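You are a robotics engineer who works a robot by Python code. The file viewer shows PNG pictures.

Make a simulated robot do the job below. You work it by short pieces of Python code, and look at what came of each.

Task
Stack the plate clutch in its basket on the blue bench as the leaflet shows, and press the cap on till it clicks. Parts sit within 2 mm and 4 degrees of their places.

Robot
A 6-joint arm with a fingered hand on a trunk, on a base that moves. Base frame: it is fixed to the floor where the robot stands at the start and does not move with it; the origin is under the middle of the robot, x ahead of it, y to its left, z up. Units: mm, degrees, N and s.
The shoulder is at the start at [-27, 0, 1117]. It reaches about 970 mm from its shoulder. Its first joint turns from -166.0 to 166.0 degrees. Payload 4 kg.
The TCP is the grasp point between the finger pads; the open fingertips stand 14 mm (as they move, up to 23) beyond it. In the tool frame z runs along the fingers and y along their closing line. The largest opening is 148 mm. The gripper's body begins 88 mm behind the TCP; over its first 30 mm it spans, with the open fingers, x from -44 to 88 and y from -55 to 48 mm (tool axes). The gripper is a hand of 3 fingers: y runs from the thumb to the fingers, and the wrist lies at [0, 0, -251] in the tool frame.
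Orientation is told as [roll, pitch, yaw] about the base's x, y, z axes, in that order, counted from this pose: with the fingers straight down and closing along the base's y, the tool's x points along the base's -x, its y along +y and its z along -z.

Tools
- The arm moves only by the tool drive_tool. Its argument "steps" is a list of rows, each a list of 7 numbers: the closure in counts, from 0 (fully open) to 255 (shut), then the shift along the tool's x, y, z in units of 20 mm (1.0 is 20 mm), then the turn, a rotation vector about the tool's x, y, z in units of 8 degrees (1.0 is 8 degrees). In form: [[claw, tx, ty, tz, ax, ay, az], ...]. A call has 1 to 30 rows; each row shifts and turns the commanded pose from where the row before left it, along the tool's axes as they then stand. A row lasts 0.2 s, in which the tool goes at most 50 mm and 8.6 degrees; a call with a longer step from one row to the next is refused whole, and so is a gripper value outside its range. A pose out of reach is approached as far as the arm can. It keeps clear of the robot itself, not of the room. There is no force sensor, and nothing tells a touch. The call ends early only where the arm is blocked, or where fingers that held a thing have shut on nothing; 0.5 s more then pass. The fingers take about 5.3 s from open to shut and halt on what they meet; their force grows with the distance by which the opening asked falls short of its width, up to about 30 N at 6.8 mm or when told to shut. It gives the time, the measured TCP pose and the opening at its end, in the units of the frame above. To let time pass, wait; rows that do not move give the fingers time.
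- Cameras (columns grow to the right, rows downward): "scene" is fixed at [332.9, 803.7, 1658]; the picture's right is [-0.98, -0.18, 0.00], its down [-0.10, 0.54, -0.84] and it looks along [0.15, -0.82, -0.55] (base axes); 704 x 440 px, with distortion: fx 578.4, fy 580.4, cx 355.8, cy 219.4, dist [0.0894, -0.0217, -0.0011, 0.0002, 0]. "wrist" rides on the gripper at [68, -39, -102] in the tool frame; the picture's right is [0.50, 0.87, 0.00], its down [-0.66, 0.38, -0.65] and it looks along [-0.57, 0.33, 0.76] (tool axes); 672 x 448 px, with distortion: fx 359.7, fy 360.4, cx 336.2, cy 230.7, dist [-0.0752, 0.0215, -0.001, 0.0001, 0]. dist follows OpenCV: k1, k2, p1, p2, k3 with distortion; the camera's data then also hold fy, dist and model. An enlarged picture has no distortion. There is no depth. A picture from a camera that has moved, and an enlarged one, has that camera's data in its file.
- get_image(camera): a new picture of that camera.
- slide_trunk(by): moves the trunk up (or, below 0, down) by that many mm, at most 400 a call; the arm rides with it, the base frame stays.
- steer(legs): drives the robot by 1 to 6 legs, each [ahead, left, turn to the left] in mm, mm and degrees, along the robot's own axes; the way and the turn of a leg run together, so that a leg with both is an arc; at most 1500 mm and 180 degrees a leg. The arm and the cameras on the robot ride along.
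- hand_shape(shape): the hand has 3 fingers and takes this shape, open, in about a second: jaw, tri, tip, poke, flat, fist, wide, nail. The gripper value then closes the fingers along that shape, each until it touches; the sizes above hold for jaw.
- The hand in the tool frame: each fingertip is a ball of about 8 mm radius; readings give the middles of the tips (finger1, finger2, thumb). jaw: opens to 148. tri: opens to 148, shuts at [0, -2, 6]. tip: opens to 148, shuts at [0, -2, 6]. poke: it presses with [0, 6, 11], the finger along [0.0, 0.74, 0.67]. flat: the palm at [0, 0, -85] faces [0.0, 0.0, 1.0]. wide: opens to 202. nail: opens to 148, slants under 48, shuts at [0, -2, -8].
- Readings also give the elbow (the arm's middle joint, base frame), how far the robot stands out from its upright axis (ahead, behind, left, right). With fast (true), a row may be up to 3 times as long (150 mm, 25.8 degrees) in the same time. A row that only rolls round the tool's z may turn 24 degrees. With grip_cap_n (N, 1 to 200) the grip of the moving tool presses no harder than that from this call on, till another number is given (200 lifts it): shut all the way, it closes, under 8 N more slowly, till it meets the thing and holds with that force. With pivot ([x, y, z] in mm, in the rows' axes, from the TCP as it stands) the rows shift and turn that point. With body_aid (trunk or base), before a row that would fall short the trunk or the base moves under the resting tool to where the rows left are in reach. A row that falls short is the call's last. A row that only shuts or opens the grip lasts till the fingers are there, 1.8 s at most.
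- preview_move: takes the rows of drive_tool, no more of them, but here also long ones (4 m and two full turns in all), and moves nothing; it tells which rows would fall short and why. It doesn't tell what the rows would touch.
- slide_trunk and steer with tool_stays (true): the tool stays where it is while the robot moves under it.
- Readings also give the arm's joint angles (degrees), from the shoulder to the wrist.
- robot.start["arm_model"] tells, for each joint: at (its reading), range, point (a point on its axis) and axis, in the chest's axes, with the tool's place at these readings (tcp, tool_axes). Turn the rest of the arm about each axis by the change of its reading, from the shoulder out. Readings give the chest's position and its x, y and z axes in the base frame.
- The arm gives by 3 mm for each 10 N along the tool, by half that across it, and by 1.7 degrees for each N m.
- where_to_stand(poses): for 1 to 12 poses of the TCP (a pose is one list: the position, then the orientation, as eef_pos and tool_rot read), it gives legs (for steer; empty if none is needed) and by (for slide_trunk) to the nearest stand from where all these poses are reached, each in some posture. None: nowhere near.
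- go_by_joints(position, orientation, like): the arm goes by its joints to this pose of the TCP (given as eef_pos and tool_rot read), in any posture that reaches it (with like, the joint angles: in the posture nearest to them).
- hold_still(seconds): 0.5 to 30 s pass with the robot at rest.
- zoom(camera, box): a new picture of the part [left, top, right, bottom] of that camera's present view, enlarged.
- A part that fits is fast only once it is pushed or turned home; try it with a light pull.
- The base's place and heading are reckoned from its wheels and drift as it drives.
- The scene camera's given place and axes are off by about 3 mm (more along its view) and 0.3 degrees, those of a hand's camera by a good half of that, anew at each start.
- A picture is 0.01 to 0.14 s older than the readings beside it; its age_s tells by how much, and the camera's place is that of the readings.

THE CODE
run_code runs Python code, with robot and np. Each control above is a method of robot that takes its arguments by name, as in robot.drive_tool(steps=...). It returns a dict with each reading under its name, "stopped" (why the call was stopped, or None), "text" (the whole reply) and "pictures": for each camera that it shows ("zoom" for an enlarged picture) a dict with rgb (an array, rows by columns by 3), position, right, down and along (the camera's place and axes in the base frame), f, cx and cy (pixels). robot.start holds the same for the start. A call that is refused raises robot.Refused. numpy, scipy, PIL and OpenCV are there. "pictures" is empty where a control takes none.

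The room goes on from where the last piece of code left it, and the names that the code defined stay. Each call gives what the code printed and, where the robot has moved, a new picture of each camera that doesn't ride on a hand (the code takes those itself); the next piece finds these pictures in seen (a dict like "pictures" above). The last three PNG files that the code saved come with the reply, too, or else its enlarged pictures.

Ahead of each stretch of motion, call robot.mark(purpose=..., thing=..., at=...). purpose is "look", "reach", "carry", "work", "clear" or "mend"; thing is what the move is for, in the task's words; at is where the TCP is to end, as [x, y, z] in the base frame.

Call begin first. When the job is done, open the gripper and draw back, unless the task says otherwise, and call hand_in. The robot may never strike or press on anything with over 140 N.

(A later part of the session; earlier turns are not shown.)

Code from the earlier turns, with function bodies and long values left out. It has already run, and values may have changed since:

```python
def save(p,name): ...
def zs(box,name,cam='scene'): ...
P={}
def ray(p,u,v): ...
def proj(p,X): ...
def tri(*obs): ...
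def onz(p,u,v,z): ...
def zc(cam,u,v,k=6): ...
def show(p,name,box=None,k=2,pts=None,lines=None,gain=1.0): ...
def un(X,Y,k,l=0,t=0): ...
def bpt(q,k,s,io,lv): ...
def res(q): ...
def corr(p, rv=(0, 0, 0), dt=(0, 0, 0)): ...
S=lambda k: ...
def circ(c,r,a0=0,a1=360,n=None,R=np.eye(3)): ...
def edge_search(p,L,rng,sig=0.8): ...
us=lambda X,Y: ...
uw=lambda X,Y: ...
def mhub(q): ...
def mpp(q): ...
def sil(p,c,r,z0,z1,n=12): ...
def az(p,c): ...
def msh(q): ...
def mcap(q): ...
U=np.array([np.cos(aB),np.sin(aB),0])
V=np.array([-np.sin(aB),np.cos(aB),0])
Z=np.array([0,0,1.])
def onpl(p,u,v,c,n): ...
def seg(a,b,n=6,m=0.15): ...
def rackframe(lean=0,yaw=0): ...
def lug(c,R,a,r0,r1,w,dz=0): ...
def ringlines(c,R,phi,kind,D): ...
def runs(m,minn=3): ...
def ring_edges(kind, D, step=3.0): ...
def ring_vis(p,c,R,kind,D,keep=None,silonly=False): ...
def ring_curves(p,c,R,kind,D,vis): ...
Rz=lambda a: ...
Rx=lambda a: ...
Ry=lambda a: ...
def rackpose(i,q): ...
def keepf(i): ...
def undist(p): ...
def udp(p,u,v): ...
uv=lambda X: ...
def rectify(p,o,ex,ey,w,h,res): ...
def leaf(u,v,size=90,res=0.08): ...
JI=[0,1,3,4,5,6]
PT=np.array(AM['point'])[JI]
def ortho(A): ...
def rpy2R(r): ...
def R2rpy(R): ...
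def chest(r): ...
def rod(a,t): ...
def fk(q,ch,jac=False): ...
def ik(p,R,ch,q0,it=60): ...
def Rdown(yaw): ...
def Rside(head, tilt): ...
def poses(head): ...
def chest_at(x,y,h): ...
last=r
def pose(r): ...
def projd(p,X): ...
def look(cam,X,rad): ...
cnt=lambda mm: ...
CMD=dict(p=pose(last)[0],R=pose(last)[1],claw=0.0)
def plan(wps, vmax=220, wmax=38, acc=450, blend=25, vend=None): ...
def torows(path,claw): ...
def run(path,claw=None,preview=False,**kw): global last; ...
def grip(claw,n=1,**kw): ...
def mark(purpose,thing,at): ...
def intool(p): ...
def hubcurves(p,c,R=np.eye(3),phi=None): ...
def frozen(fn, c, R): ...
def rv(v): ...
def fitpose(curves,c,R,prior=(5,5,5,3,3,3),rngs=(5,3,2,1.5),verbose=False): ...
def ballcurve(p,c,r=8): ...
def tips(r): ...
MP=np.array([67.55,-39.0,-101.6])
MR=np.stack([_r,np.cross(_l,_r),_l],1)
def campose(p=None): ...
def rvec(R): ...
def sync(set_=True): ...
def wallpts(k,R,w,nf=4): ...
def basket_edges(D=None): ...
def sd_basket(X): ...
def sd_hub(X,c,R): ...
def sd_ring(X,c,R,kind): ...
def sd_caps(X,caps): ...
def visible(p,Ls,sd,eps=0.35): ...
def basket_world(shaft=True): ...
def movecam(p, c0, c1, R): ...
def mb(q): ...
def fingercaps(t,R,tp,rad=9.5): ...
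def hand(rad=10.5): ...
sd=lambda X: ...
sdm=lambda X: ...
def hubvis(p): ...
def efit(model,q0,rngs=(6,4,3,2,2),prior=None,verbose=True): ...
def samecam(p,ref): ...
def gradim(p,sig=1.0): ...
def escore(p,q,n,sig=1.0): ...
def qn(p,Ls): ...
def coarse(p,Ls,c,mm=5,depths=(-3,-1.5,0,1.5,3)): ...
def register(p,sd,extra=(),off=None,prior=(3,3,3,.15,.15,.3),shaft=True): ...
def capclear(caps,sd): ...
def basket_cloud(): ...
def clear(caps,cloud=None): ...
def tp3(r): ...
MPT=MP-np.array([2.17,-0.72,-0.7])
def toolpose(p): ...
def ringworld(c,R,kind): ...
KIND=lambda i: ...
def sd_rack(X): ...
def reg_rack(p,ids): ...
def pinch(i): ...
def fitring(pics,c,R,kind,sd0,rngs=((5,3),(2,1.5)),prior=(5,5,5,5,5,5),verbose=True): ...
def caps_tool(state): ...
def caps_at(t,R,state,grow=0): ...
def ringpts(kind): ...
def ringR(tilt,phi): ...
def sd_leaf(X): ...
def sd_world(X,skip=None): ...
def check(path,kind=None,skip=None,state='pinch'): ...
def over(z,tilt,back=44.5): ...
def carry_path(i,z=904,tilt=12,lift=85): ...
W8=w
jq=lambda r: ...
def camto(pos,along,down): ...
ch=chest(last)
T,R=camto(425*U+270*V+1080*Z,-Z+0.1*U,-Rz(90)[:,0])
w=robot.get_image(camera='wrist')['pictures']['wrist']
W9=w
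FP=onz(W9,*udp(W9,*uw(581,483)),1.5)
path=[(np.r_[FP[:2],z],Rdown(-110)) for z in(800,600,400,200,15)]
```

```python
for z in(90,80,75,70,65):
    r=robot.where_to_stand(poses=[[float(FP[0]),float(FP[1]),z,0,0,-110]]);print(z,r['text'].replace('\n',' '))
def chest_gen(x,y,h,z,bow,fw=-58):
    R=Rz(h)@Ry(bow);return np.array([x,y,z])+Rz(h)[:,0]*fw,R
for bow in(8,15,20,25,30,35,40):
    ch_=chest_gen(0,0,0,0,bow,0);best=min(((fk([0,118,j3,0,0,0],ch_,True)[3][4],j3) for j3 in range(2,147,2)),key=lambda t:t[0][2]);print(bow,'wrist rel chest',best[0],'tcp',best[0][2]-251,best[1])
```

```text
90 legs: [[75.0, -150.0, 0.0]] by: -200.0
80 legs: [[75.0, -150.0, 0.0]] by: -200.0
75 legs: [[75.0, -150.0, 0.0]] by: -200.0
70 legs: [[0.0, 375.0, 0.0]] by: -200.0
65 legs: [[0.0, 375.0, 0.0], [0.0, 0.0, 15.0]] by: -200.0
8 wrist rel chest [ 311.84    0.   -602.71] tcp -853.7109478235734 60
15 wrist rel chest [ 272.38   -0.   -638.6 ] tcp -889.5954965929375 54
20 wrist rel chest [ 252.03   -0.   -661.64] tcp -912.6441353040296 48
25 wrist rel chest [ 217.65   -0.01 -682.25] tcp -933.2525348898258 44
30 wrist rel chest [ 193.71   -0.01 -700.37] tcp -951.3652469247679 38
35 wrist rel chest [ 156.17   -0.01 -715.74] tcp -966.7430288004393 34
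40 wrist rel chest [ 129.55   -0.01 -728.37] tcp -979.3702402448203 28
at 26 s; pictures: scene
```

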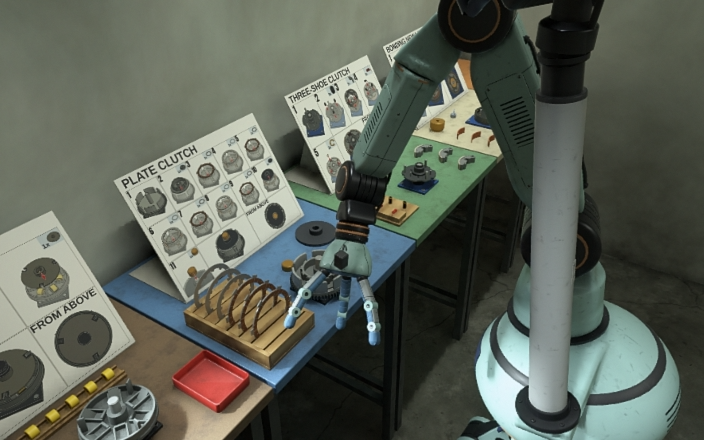

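```python
import time
bx,by_,bh=last['robot x, y, heading'];Bp=np.array([bx,by_,0]);t0=time.time()
def oracle(a,l,z,yaw=-110):
    X=Bp+Rz(bh)@[a,l,z];r=robot.where_to_stand(poses=[[*map(float,X),0,0,yaw]]);return r['legs'],r['by']
for ang in(0,-20,-40,-60,20,40,60):
    o=[]
    for d in(250,290,330,370):
        lg,b=oracle(d*np.cos(np.radians(ang)),d*np.sin(np.radians(ang)),70);o.append((d,lg,b))
    print(ang,o,round(time.time()-t0))
    if time.time()-t0>100:break
```

```text
0 [(250, None, None), (290, None, None), (330, None, None), (370, None, None)] 1
-20 [(250, [[0.0, 150.0, 0.0], [0.0, 0.0, 15.0]], -200.0), (290, [[75.0, 150.0, 0.0]], -200.0), (330, None, None), (370, [[75.0, 75.0, 0.0], [0.0, 0.0, 30.0]], -200.0)] 2
-40 [(250, [[75.0, 150.0, 0.0]], -200.0), (290, None, None), (330, [], -200.0), (370, [[75.0, 0.0, 0.0]], -200.0)] 4
-60 [(250, [[0.0, 75.0, 0.0]], -200.0), (290, [[-75.0, 0.0, 0.0], [0.0, 0.0, 15.0]], -200.0), (330, [], -200.0), (370, None, None)] 5
20 [(250, [[0.0, -150.0, 0.0], [0.0, 0.0, -15.0]], -200.0), (290, [[75.0, -150.0, 0.0]], -200.0), (330, None, None), (370, None, None)] 6
40 [(250, [[75.0, -150.0, 0.0]], -200.0), (290, None, None), (330, [[150.0, 525.0, 0.0], [0.0, 0.0, -15.0]], -200.0), (370, [[150.0, 525.0, 0.0]], -200.0)] 8
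60 [(250, [[0.0, -75.0, 0.0]], -200.0), (290, [[-75.0, 0.0, 0.0], [0.0, 0.0, -15.0]], -200.0), (330, [], -200.0), (370, None, None)] 9
at 26 s; pictures: scene
```

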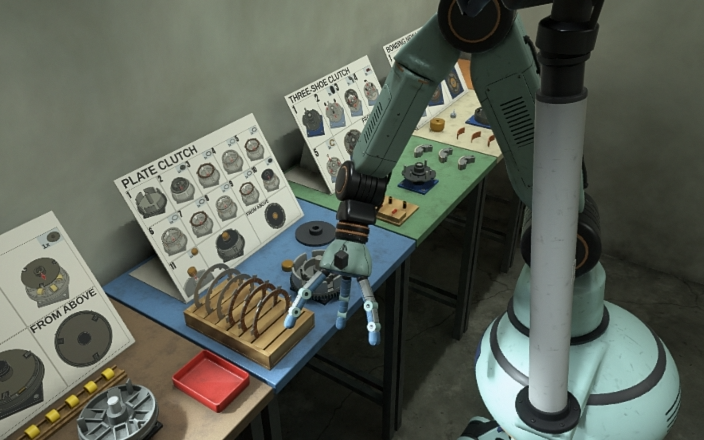

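```python
t0=time.time()
for ang in(0,-20,-30,-40,-50,-60,-75,-90,30,40,50,60):
    o=[]
    for d in(280,300,320,340,360,390):
        best=None
        for z in(90,80,72,66,62,58,54):
            lg,b=oracle(d*np.cos(np.radians(ang)),d*np.sin(np.radians(ang)),z,-110+ang)
            if lg==[]: best=z
            else: break
        o.append(best)
    print(ang,o,round(time.time()-t0))
    if time.time()-t0>100:break
```

```text
0 [None, None, None, None, None, None] 2
-20 [None, None, None, None, None, None] 3
-30 [None, None, None, None, None, None] 5
-40 [None, None, None, None, 90, None] 7
-50 [None, None, None, None, 90, None] 10
-60 [None, None, None, None, 90, None] 13
-75 [None, None, None, None, 80, None] 16
-90 [None, None, None, None, None, None] 19
30 [None, None, None, None, None, None] 21
40 [None, None, None, None, 90, None] 23
50 [None, None, None, None, 90, None] 25
60 [None, None, None, None, 90, None] 28
at 26 s; pictures: scene
```

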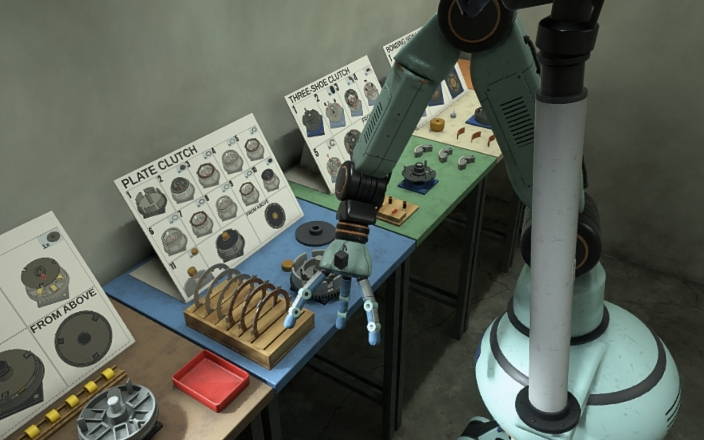

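```python
t0=time.time()
for ang in(-50,-75,0):
    print('ang',ang,'d=',list(range(290,491,20)))
    for z in(130,105,90,80,72,64):
        print(z,''.join(' #' if oracle(d*np.cos(np.radians(ang)),d*np.sin(np.radians(ang)),z,-110)[0]==[] else ' .' for d in range(290,491,20)),round(time.time()-t0))
    if time.time()-t0>80:break
```

```text
ang -50 d= [290, 310, 330, 350, 370, 390, 410, 430, 450, 470, 490]
130  . . . . . . . . . . . 3
105  . . # . . . . . . . . 6
90  . . # # . . . . . . . 9
80  . . # # . . . . . . . 12
72  . . # . . . . . . . . 15
64  . . . . . . . . . . . 19
ang -75 d= [290, 310, 330, 350, 370, 390, 410, 430, 450, 470, 490]
130  . . . . . . . . . . . 22
105  . . # . . . . . . . . 25
90  . . # . . . . . . . . 30
80  . . # . . . . . . . . 34
72  . . . . . . . . . . . 38
64  . . . . . . . . . . . 43
ang 0 d= [290, 310, 330, 350, 370, 390, 410, 430, 450, 470, 490]
130  . . . . . . . . . . . 46
105  . . . . # . . . . . . 50
90  . . . . . . . . . . . 52
80  . . . . . . . . . . . 56
72  . . . . . . . . . . . 59
64  . . . . . . . . . . . 62
at 26 s; pictures: scene
```

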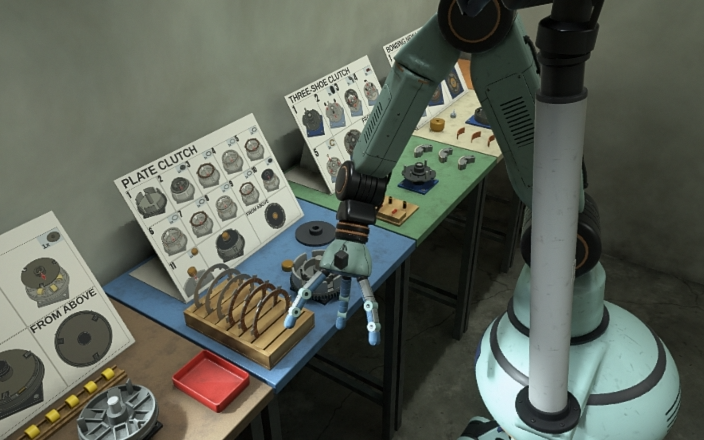

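```python
for z in(200,130,100):
  for ang in(-50,0):
    print(z,ang,[(d,oracle(d*np.cos(np.radians(ang)),d*np.sin(np.radians(ang)),z)) for d in(210,250,290,330,370,410,450)])
print(last['text'])
```

```text
200 -50 [(210, ([[0.0, 75.0, 0.0]], -200.0)), (250, ([[0.0, 75.0, 0.0]], -200.0)), (290, ([[0.0, 0.0, 15.0]], -200.0)), (330, ([], -200.0)), (370, ([[0.0, -75.0, 0.0]], -200.0)), (410, ([[75.0, -75.0, 0.0]], -200.0)), (450, ([[75.0, -75.0, 0.0]], -200.0))]
200 0 [(210, ([[-75.0, 0.0, 0.0]], -200.0)), (250, ([], -200.0)), (290, ([], -200.0)), (330, ([], -200.0)), (370, ([[75.0, 0.0, 0.0]], -200.0)), (410, ([[75.0, 0.0, 0.0]], -200.0)), (450, ([[150.0, 0.0, 0.0]], -200.0))]
130 -50 [(210, ([[75.0, 75.0, 0.0]], -200.0)), (250, ([[75.0, 0.0, 0.0], [0.0, 0.0, 30.0]], -200.0)), (290, ([[150.0, 0.0, 0.0]], -200.0)), (330, ([[0.0, -225.0, 0.0]], -200.0)), (370, ([[150.0, -75.0, 0.0], [0.0, 0.0, 15.0]], -200.0)), (410, ([[150.0, -75.0, 0.0]], -200.0)), (450, ([[75.0, -150.0, 0.0]], -200.0))]
130 0 [(210, ([[0.0, -75.0, 0.0], [0.0, 0.0, 15.0]], -200.0)), (250, ([], -200.0)), (290, ([[75.0, 75.0, 0.0], [0.0, 0.0, -15.0]], -200.0)), (330, ([[75.0, 0.0, 0.0]], -200.0)), (370, ([[150.0, 0.0, 0.0]], -200.0)), (410, ([[150.0, 0.0, 0.0]], -200.0)), (450, ([[150.0, 0.0, 0.0]], -200.0))]
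100 -50 [(210, ([[0.0, 150.0, 0.0]], -200.0)), (250, ([[0.0, 75.0, 0.0]], -200.0)), (290, ([[-75.0, 0.0, 0.0]], -200.0)), (330, ([], -200.0)), (370, ([[75.0, 0.0, 0.0]], -200.0)), (410, ([[150.0, 0.0, 0.0]], -200.0)), (450, ([[75.0, -75.0, 0.0]], -200.0))]
100 0 [(210, ([[75.0, 300.0, 0.0]], -200.0)), (250, ([[0.0, 225.0, 0.0]], -200.0)), (290, ([[-75.0, 0.0, 0.0]], -200.0)), (330, ([[75.0, 225.0, 0.0]], -200.0)), (370, ([], -200.0)), (410, ([[75.0, 150.0, 0.0]], -200.0)), (450, ([[75.0, 0.0, 0.0], [0.0, 0.0, -60.0]], -200.0))]
time_s: 26.4
eef_pos: [507.6, 88.4, 953.4]
tool_rot: [-16.8, 35.6, -123.5]
opening: 147.7
shape: jaw
fingertips: [[70.4, 40.4, 6.0], [-70.7, 40.4, 5.6], [0.1, -82.5, 5.7]]
joint angles: [-15.9, 13.5, 0.0, 135.8, 61.8, 42.7, -32.9]
elbow: [321.0, -58.2, 1449.8]
joints allow a turn about the tool's z of: [200.0, -140.0]
trunk travel left (down, up): [-267.0, 50.0]
robot x, y, heading: [179.2, -34.8, -22.7]
stands out: [362.0, 283.0, 360.0, 260.0]
chest position: [125.7, -13.5, 1120.2]
chest axes: [[0.9136, -0.3815, -0.1404], [0.3853, 0.9228, -0.0001], [0.1296, -0.054, 0.9901]]
at 26 s; pictures: scene
```

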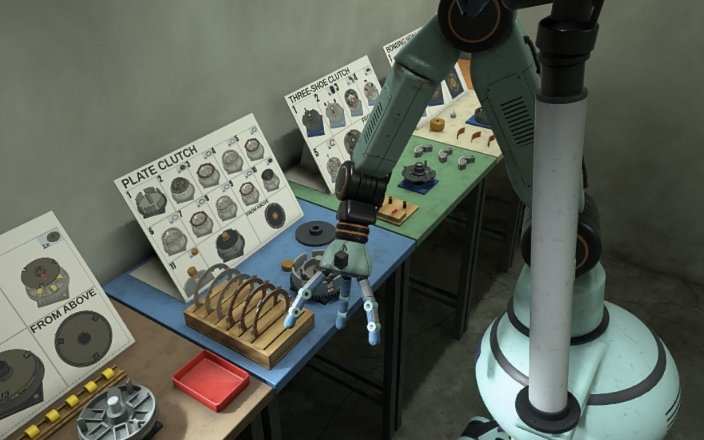

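```python
mark('mend','fallen friction plate',[FP[0],FP[1],15])
last=robot.steer(legs=[[-50,60,16]]);print(last['text']);sync()
w=robot.get_image(camera='wrist')['pictures']['wrist'];show(w,'a.png',gain=1.5);W10=w
print(uv(CMD['p']),projd(w,FP)*2)
```

```text
time_s: 28.1
eef_pos: [427.4, 246.8, 952.7]
tool_rot: [-16.9, 35.6, -107.6]
opening: 147.7
shape: jaw
fingertips: [[70.4, 40.4, 6.0], [-70.7, 40.4, 5.6], [0.1, -82.5, 5.7]]
joint angles: [-15.9, 13.5, 0.0, 135.8, 61.8, 42.8, -32.9]
elbow: [290.4, 53.5, 1450.3]
trunk travel left (down, up): [-267.0, 50.0]
robot x, y, heading: [146.9, 36.5, -6.6]
stands out: [362.0, 284.0, 360.0, 260.0]
chest position: [89.6, 43.2, 1121.2]
chest axes: [[0.9835, -0.1141, -0.1401], [0.1152, 0.9933, -0.0002], [0.1392, -0.0159, 0.9901]]
cam-based pose [426.73 248.4  952.32] vs cmd [-81.02 159.02  -0.16] [ 0.06  0.34 16.21] vs reading [-0.67  1.6  -0.38] [0.12 0.03 0.08]
[300. 392. 953.] [[592.12 589.7 ]]
at 28 s; pictures: scene, a.png
```

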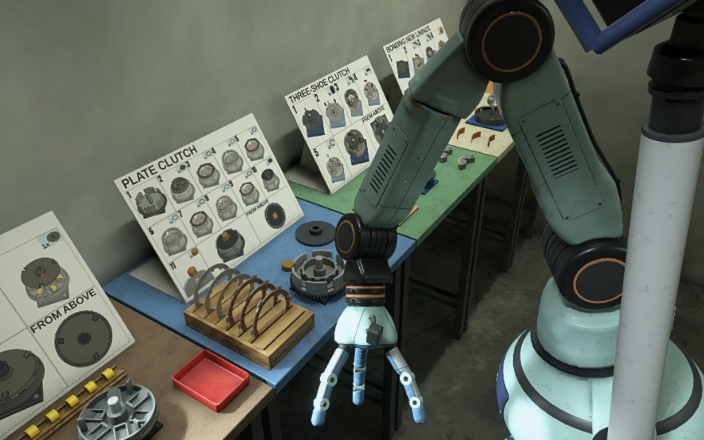

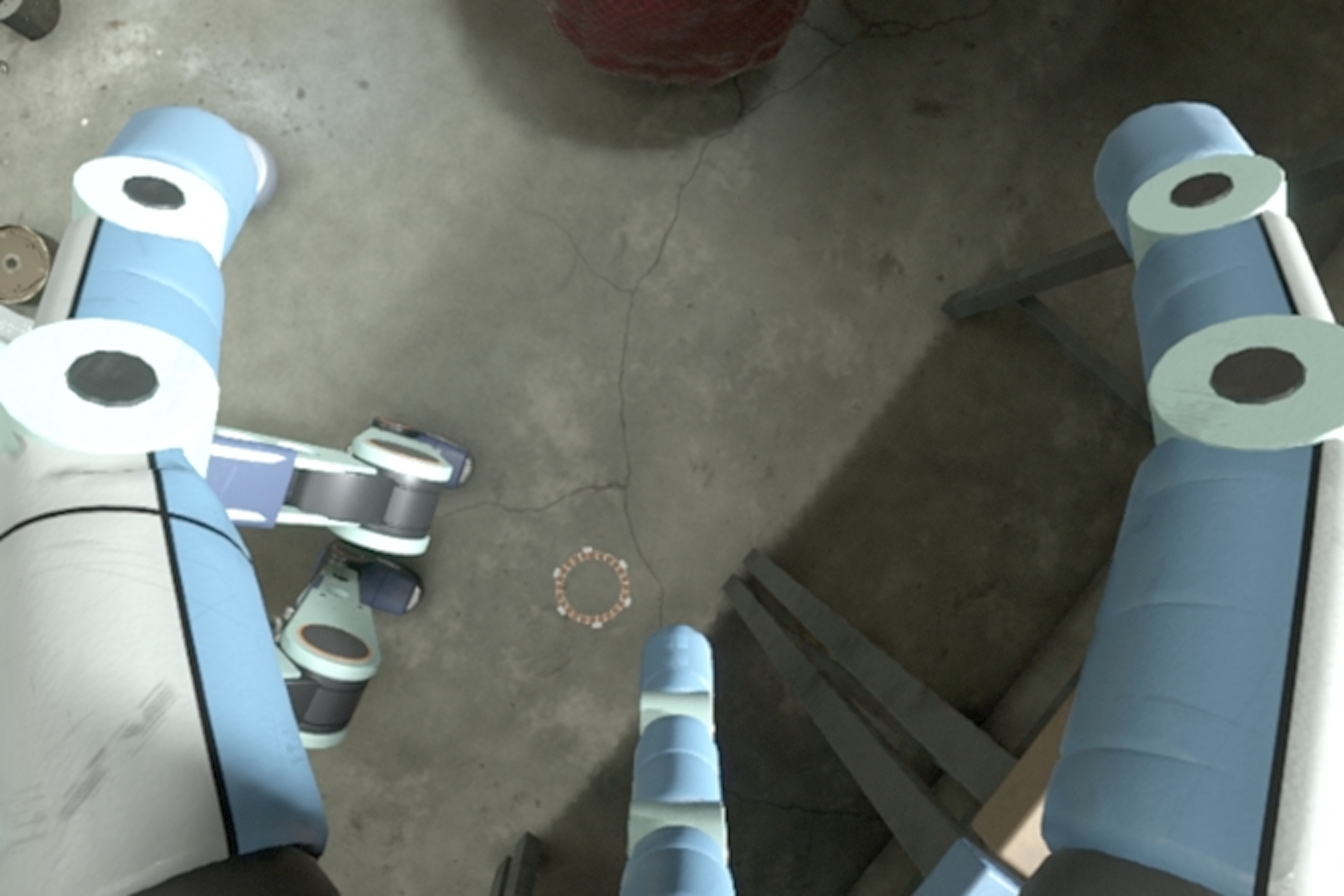

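```python
last=robot.slide_trunk(by=-267);print(last['text']);sync()
w=robot.get_image(camera='wrist')['pictures']['wrist'];show(w,'a.png',gain=1.5);W11=w
print(uv(CMD['p']),uv(chest(last)[0]))
```

```text
time_s: 31.9
eef_pos: [428.0, 247.7, 686.4]
tool_rot: [-16.9, 35.7, -107.5]
opening: 147.7
shape: jaw
fingertips: [[70.4, 40.4, 6.0], [-70.7, 40.4, 5.6], [0.1, -82.5, 5.7]]
joint angles: [-17.1, 6.7, 0.0, 138.5, 62.3, 40.3, -33.4]
elbow: [298.1, 43.6, 1186.8]
trunk travel left (down, up): [0.0, 317.0]
robot x, y, heading: [146.8, 36.7, -6.6]
stands out: [362.0, 307.0, 360.0, 260.0]
chest position: [104.5, 41.7, 858.5]
chest axes: [[0.9638, -0.1114, -0.2422], [0.1148, 0.9934, 0.0], [0.2406, -0.0278, 0.9702]]
cam-based pose [426.17 247.59 686.43] vs cmd [  -0.89   -0.02 -266.08] [ 0.1  -0.    0.02] vs reading [-1.83 -0.11  0.03] [ 0.06  0.05 -0.04]
[300. 392. 686.] [ 81.  79. 858.]
at 32 s; pictures: scene, a.png
```

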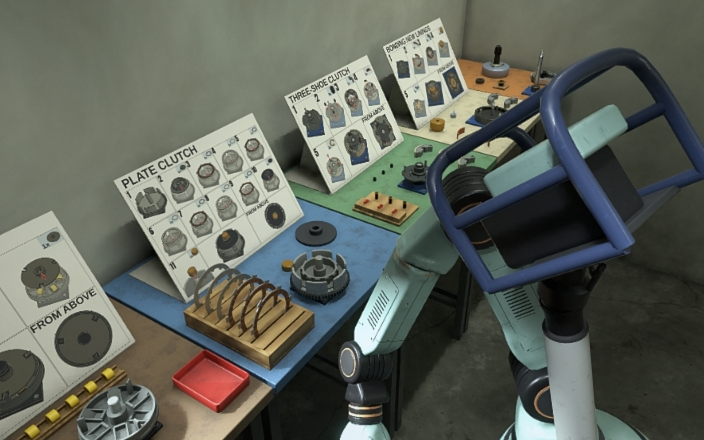

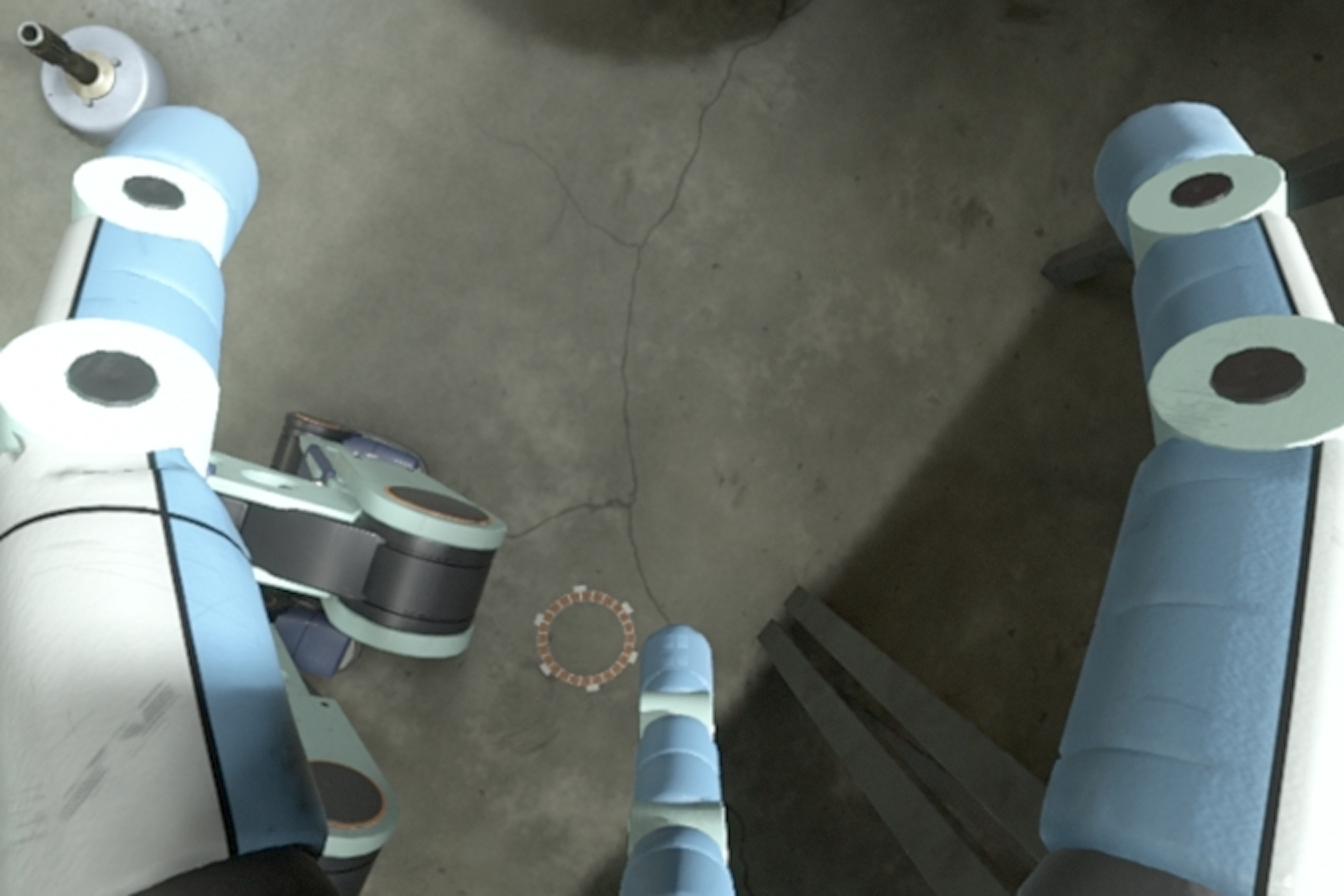

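```python
ch=chest(last)
for z in(150,200,250): print('knee L',uv(onz(W11,*udp(W11,*uw(505,535)),z)),uv(onz(W11,*udp(W11,*uw(470,645)),z)),'R',uv(onz(W11,*udp(W11,*uw(397,810)),z)))
print('legs',[uv(onz(W11,*udp(W11,*uw(*q)),0)) for q in((757,640),(798,587))])
p=look('wrist',FP,80);c=onz(W11,*udp(W11,*uw(586,639)),1.5);tb=onz(W11,*udp(W11,*uw(580,588)),1.5)-c;ph=np.degrees(np.arctan2(tb[1],tb[0]))
FC,FR,cv=fitring([p],c,Rz(ph),'f',lambda X:X[...,2]+50,prior=(9,9,9,.3,.3,9),rngs=((8,5,3),(2,1.5)));print(FC,rvec(FR));show(p,'a.png',lines=[L for _,L in cv])
def armcheck(path):
    q=jq(last)
    for a,R in path:
        q,e=ik(a,R,ch,q);ps_=fk(q,ch,True)[3];el=ps_[2];d=np.hypot(max(0,529-el@U),max(0,el[2]-800,750-el[2]))
        print(uv(a),q.round(0),round(e,1),'elbow',uv(el),'to edge',round(d))
def cp(ang,d,z): return np.r_[ch[0][:2],z]+d*(np.cos(np.radians(ang))*U+np.sin(np.radians(ang))*V)
Ry_=Rdown(-110)
path=plan([(cp(45,400,520),Ry_),(cp(40,410,330),Ry_),(cp(33,410,190),Ry_),(cp(26,390,120),Ry_),(np.r_[FC[:2],70],Ry_)],vmax=200,blend=30);armcheck(path);run(path,preview=True)
print(ik(np.r_[FC[:2],0],Ry_,ch,[0,110,60,0,-5,10]))
```

```text
knee L [273. 252. 150.] [310. 151. 150.] R [353. -16. 150.]
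knee L [274. 262. 200.] [309. 169. 200.] R [348.  14. 200.]
knee L [276. 272. 250.] [308. 186. 250.] R [344.  44. 250.]
legs [array([572., 304.,   0.]), array([571., 382.,   0.])]
fit [ 0.01 -0.06 -0.1  -0.01 -0.04  0.  ] sd [0.04 0.16 0.57 0.2  0.2  0.06] n 467 med 0.47 inl 0.73
[453.48  13.37   2.78] [ -0.17  -0.05 112.78]
[303. 391. 679.] [-17.   7. 138.  62.  38. -33.] 0.0 elbow [ 263.  157. 1187.] to edge 470
[310. 387. 659.] [-19.   9. 138.  60.  33. -29.] 0.0 elbow [ 270.  166. 1182.] to edge 461
[322. 382. 629.] [-22.  12. 137.  55.  25. -23.] 0.0 elbow [ 282.  181. 1171.] to edge 446
[333. 376. 598.] [-24.  16. 135.  46.  18. -11.] 0.0 elbow [ 295.  201. 1158.] to edge 427
[345. 370. 568.] [-27.  21. 133.  24.  12.  14.] 0.0 elbow [ 308.  224. 1140.] to edge 405
[357. 365. 537.] [-29.  27. 130. -16.  10.  57.] 0.0 elbow [ 320.  249. 1117.] to edge 380
[366. 360. 503.] [-30.  32. 128. -41.  10.  83.] 0.0 elbow [ 335.  271. 1089.] to edge 348
[372. 356. 466.] [-28.  39. 125. -59.   8.  99.] 0.0 elbow [ 354.  285. 1056.] to edge 310
[379. 352. 428.] [-26.  45. 122. -82.   6. 121.] 0.0 elbow [ 371.  296. 1022.] to edge 272
[385. 348. 390.] [ -25.   50.  118. -105.    6.  143.] 0.0 elbow [386. 303. 985.] to edge 234
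[391. 344. 352.] [ -24.   56.  114. -121.    6.  157.] 0.0 elbow [398. 307. 949.] to edge 198
[398. 338. 315.] [ -22.   62.  110. -131.    7.  166.] 0.0 elbow [408. 306. 912.] to edge 165
[406. 327. 279.] [ -20.   67.  105. -139.    7.  171.] 0.0 elbow [417. 301. 876.] to edge 135
[413. 317. 243.] [ -18.   73.  100. -142.    7.  173.] 0.0 elbow [423. 293. 840.] to edge 113
[421. 306. 207.] [ -16.   78.   94. -143.    6.  172.] 0.0 elbow [426. 283. 804.] to edge 103
[426. 289. 173.] [ -13.   83.   88. -147.    6.  174.] 0.0 elbow [428. 268. 771.] to edge 101
[429. 266. 142.] [ -11.   88.   84. -154.    6.  177.] 0.0 elbow [429. 249. 740.] to edge 100
[428. 241. 114.] [  -8.   92.   80. -162.    6.  182.] 0.0 elbow [428. 229. 712.] to edge 108
[421. 212.  91.] [  -5.   96.   77. -171.    7.  189.] 0.0 elbow [426. 207. 689.] to edge 120
[416. 193.  75.] [  -2.   98.   75. -176.    7.  191.] 0.0 elbow [423. 192. 674.] to edge 130
[414. 186.  70.] [  -2.   99.   74. -177.    8.  192.] 0.0 elbow [422. 186. 668.] to edge 135
21 would fall short: row 19, 20, 21 (row 19: joint 6 at its end (1 is at the shoulder); short by 37.0 mm and 1.0 degrees; no clear posture reaches the last pose from here; it does with the base -71.0 mm ahead and 71.0 to the left; with body_aid the robot looks for a place from which the rows are in reach)
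fingertips at the last pose, as now bent (base frame): [[517.0, 65.0, 64.0], [468.0, -68.0, 64.0], [377.0, 41.0, 64.0]]
(array([ -1.51, 113.03,  51.76, -16.75,   1.24,  31.61]), np.float64(0.04657857645385284))
at 32 s; pictures: scene, a.png
```

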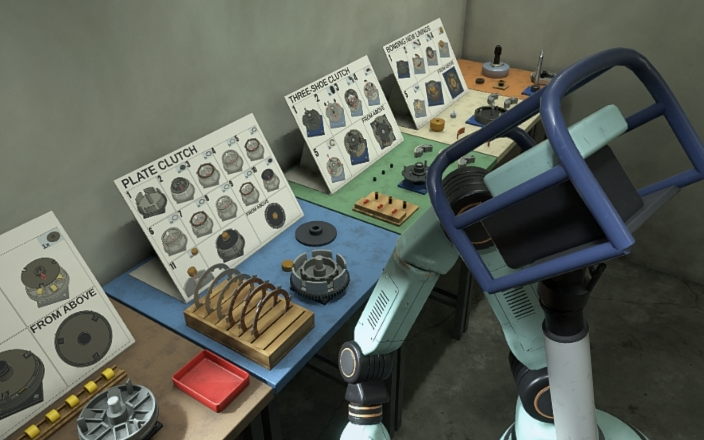

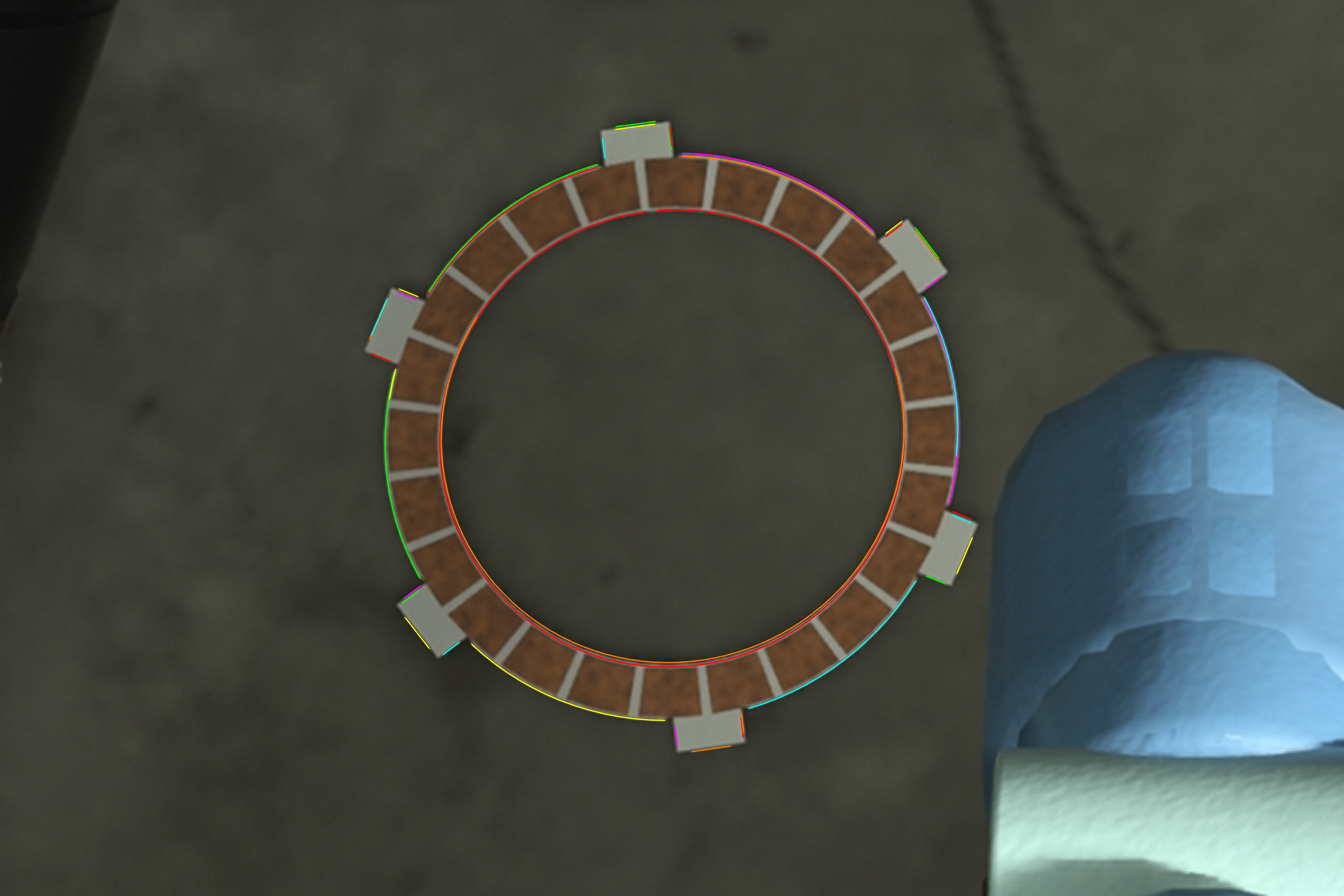

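```python
RF=Rdown(-157.2)
qe,e=ik(np.r_[FC[:2],62],RF,ch,[-2,100,72,0,-7,60]);print(qe,e)
q0_=jq(last);print(fk(q0_,ch)[0]-CMD['p'])
from scipy.interpolate import PchipInterpolator
def jpath(qs,ts,n,pend=None):
    f=PchipInterpolator(ts,np.array(qs,float));u=np.linspace(0,1,n+1)[1:];k=0.18
    s_=np.where(u<k,u*u/(2*k),np.where(u>1-k,(1-k)-(1-u)**2/(2*k),u-k/2))/(1-k)
    d0=CMD['p']-fk(qs[0],ch)[0];return [(fk(f(x),ch)[0]+d0*(1-x),fk(f(x),ch)[1]) for x in s_]
path=jpath([q0_,[-18,45,123,15,8,30],[-14,78,95,0,-6,60],qe],[0,.42,.76,1],26);armcheck(path);run(path,preview=True)
```

```text
[ -1.56 100.68  72.09   3.22  -6.81  58.91] 0.005837734463818367
[-0.47  0.65  0.52]
[300. 390. 682.] [-17.   7. 138.  62.  40. -33.] 0.0 elbow [ 263.  156. 1187.] to edge 470
[299. 383. 670.] [-17.   9. 138.  59.  38. -30.] 0.0 elbow [ 269.  161. 1183.] to edge 463
[300. 371. 651.] [-17.  11. 138.  56.  36. -25.] 0.0 elbow [ 280.  168. 1176.] to edge 451
[303. 357. 626.] [-17.  14. 137.  51.  33. -19.] 0.0 elbow [ 294.  179. 1166.] to edge 435
[309. 341. 597.] [-18.  18. 136.  45.  29. -11.] 0.0 elbow [ 311.  192. 1151.] to edge 413
[318. 327. 568.] [-18.  22. 134.  39.  25.  -4.] 0.0 elbow [ 328.  205. 1133.] to edge 389
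[328. 317. 540.] [-18.  26. 132.  33.  21.   3.] 0.0 elbow [ 344.  217. 1114.] to edge 364
[338. 310. 513.] [-18.  31. 130.  28.  18.  10.] 0.0 elbow [ 359.  229. 1093.] to edge 339
[347. 306. 486.] [-18.  35. 128.  23.  14.  17.] 0.0 elbow [ 373.  240. 1071.] to edge 313
[355. 303. 459.] [-18.  39. 126.  19.  11.  23.] 0.0 elbow [ 385.  251. 1047.] to edge 286
[360. 302. 431.] [-18.  44. 124.  16.   9.  28.] 0.0 elbow [ 396.  260. 1022.] to edge 259
[364. 302. 403.] [-18.  48. 121.  13.   6.  34.] 0.0 elbow [405. 268. 996.] to edge 232
[372. 303. 374.] [-18.  53. 118.  10.   4.  39.] 0.0 elbow [413. 274. 968.] to edge 204
[381. 306. 344.] [-17.  57. 114.   8.   1.  44.] 0.0 elbow [420. 279. 939.] to edge 177
[391. 308. 313.] [-17.  62. 110.   5.  -1.  50.] 0.0 elbow [425. 281. 909.] to edge 151
[401. 310. 283.] [-16.  66. 106.   3.  -3.  54.] 0.0 elbow [429. 281. 879.] to edge 127
[408. 309. 252.] [-15.  71. 102.   1.  -5.  58.] 0.0 elbow [432. 279. 849.] to edge 109
[411. 305. 222.] [-14.  76.  97.   0.  -6.  60.] 0.0 elbow [432. 275. 819.] to edge 98
[410. 296. 192.] [-13.  80.  93.  -0.  -6.  60.] 0.0 elbow [432. 269. 789.] to edge 97
[410. 281. 162.] [-12.  85.  89.   0.  -6.  60.] 0.0 elbow [431. 258. 760.] to edge 98
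[412. 260. 134.] [-9. 89. 84.  0. -7. 60.] 0.0 elbow [430. 242. 731.] to edge 101
[414. 236. 107.] [-7. 93. 80.  1. -7. 60.] 0.0 elbow [427. 223. 705.] to edge 111
[415. 215.  87.] [-5. 96. 77.  2. -7. 59.] 0.0 elbow [424. 207. 685.] to edge 124
[414. 199.  73.] [-3. 99. 74.  3. -7. 59.] 0.0 elbow [421. 195. 671.] to edge 134
[414. 189.  65.] [ -2. 100.  73.   3.  -7.  59.] 0.0 elbow [418. 187. 663.] to edge 141
[414. 186.  62.] [ -2. 101.  72.   3.  -7.  59.] 0.0 elbow [418. 185. 660.] to edge 143
26 every row is in reach
fingertips at the last pose, as now bent (base frame): [[535.0, 2.0, 56.0], [404.0, -52.0, 56.0], [422.0, 88.0, 56.0]]
at 32 s; pictures: scene
```

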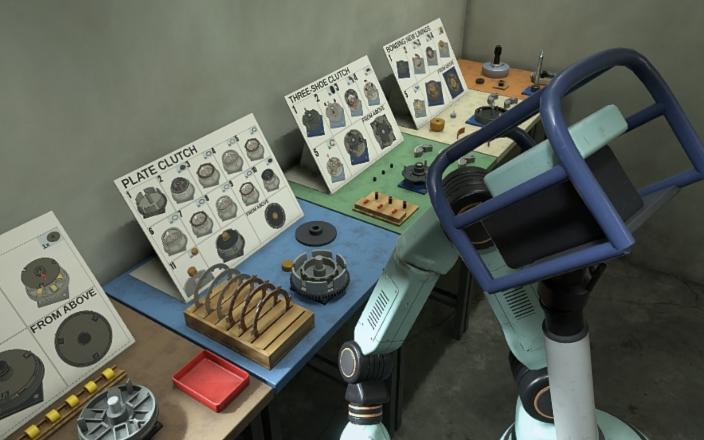

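```python
DOWNPATH=[(CMD['p'].copy(),CMD['R'].copy())]+path
run(path,cnt(136));print(last['text']);sync(False)
w=robot.get_image(camera='wrist')['pictures']['wrist'];show(w,'a.png',gain=1.3)
```

```text
rows 26 t 37.4 pos [453.1  12.7  61.1] err [-0.38 -0.67 -0.9 ] rot err [0.07 0.35 0.3 ] open 135.2 [[65.1, 38.1, 6.6], [-65.9, 37.8, 6.2], [0.1, -76.0, 6.4]]
time_s: 37.4
eef_pos: [453.1, 12.7, 61.1]
tool_rot: [-0.2, -0.3, -156.9]
opening: 135.2
shape: jaw
fingertips: [[65.1, 38.1, 6.6], [-65.9, 37.8, 6.2], [0.1, -76.0, 6.4]]
joint angles: [-1.5, 100.7, 0.0, 71.9, 3.0, -6.3, 58.8]
elbow: [453.4, 10.4, 660.7]
joints allow a turn about the tool's z of: [0.0, 0.0]
trunk travel left (down, up): [0.0, 317.0]
robot x, y, heading: [146.8, 36.7, -6.6]
stands out: [396.0, 307.0, 360.0, 260.0]
chest position: [104.6, 41.7, 858.5]
chest axes: [[0.9638, -0.1114, -0.2422], [0.1148, 0.9934, 0.0], [0.2406, -0.0278, 0.9702]]
cam-based pose [452.59  12.68  61.28] vs cmd [-0.89 -0.69 -0.72] [0.03 0.39 0.31] vs reading [-0.51 -0.02  0.18] [-0.03  0.03  0.01]
at 37 s; pictures: scene, a.png
```

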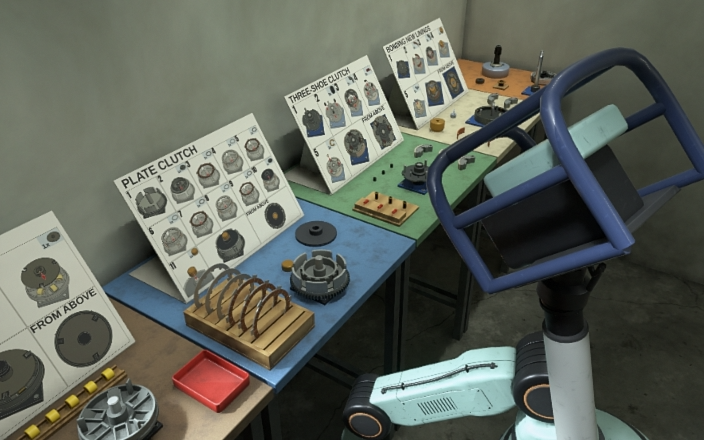

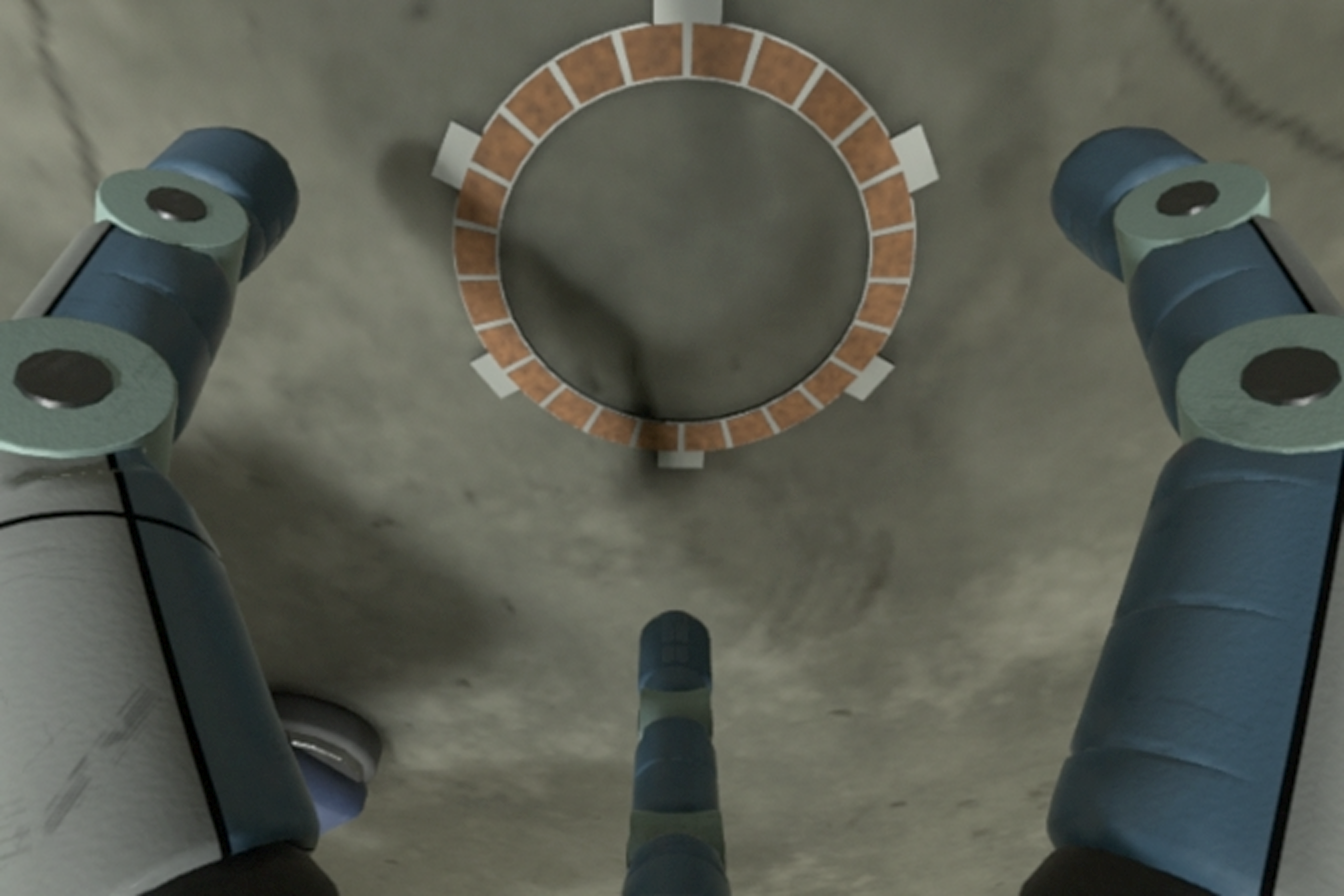

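```python
def toolcam(p):
    q={k:v for k,v in p.items()};q['position']=MPT.copy();q['right'],q['down'],q['along']=MR.T;return q
def wz(box): return toolcam(robot.zoom(camera='wrist',box=list(map(float,box)))['pictures']['zoom'])
def ring_in_tool(c,R,kind,box=(140,0,540,267),name='a.png',co=True,prior=(5,5,5,5,5,5),verbose=False):
    p=wz(box);caps=fingercaps(np.zeros(3),np.eye(3),np.array(last['fingertips']),11);sd0=lambda X:sd_caps(X,caps)
    if co: c=c+coarse(p,[L for _,L in visible(p,ringworld(c,R,kind),lambda X:np.minimum(sd0(X),sd_ring(X,c,R,kind)),.15)],c)
    c,R,cv=fitring([p],c,R,kind,sd0,prior=prior,verbose=verbose)
    if name: show(p,name,lines=[L for _,L in cv],gain=1.2)
    return c,R
t,Rt=pose(last)
ct,Rr=ring_in_tool(Rt.T@(FC-t),Rt.T@FR,'f',verbose=True);print(ct,rvec(Rt@Rr),'world',t+Rt@ct)
show(wz([490,45,610,125]),'b.png',gain=1.4);show(wz([285,290,397,365]),'c.png',gain=1.6)
```

```text
fit [-0.02  0.02  0.04 -0.06 -0.05 -0.02] sd [0.04 0.03 0.1  0.12 0.12 0.06] n 414 med 0.49 inl 0.69
[-1.91  3.59 59.4 ] [ -0.1   -0.46 112.87] world [452.38   8.72   1.7 ]
at 37 s; pictures: a.png, b.png, c.png
```

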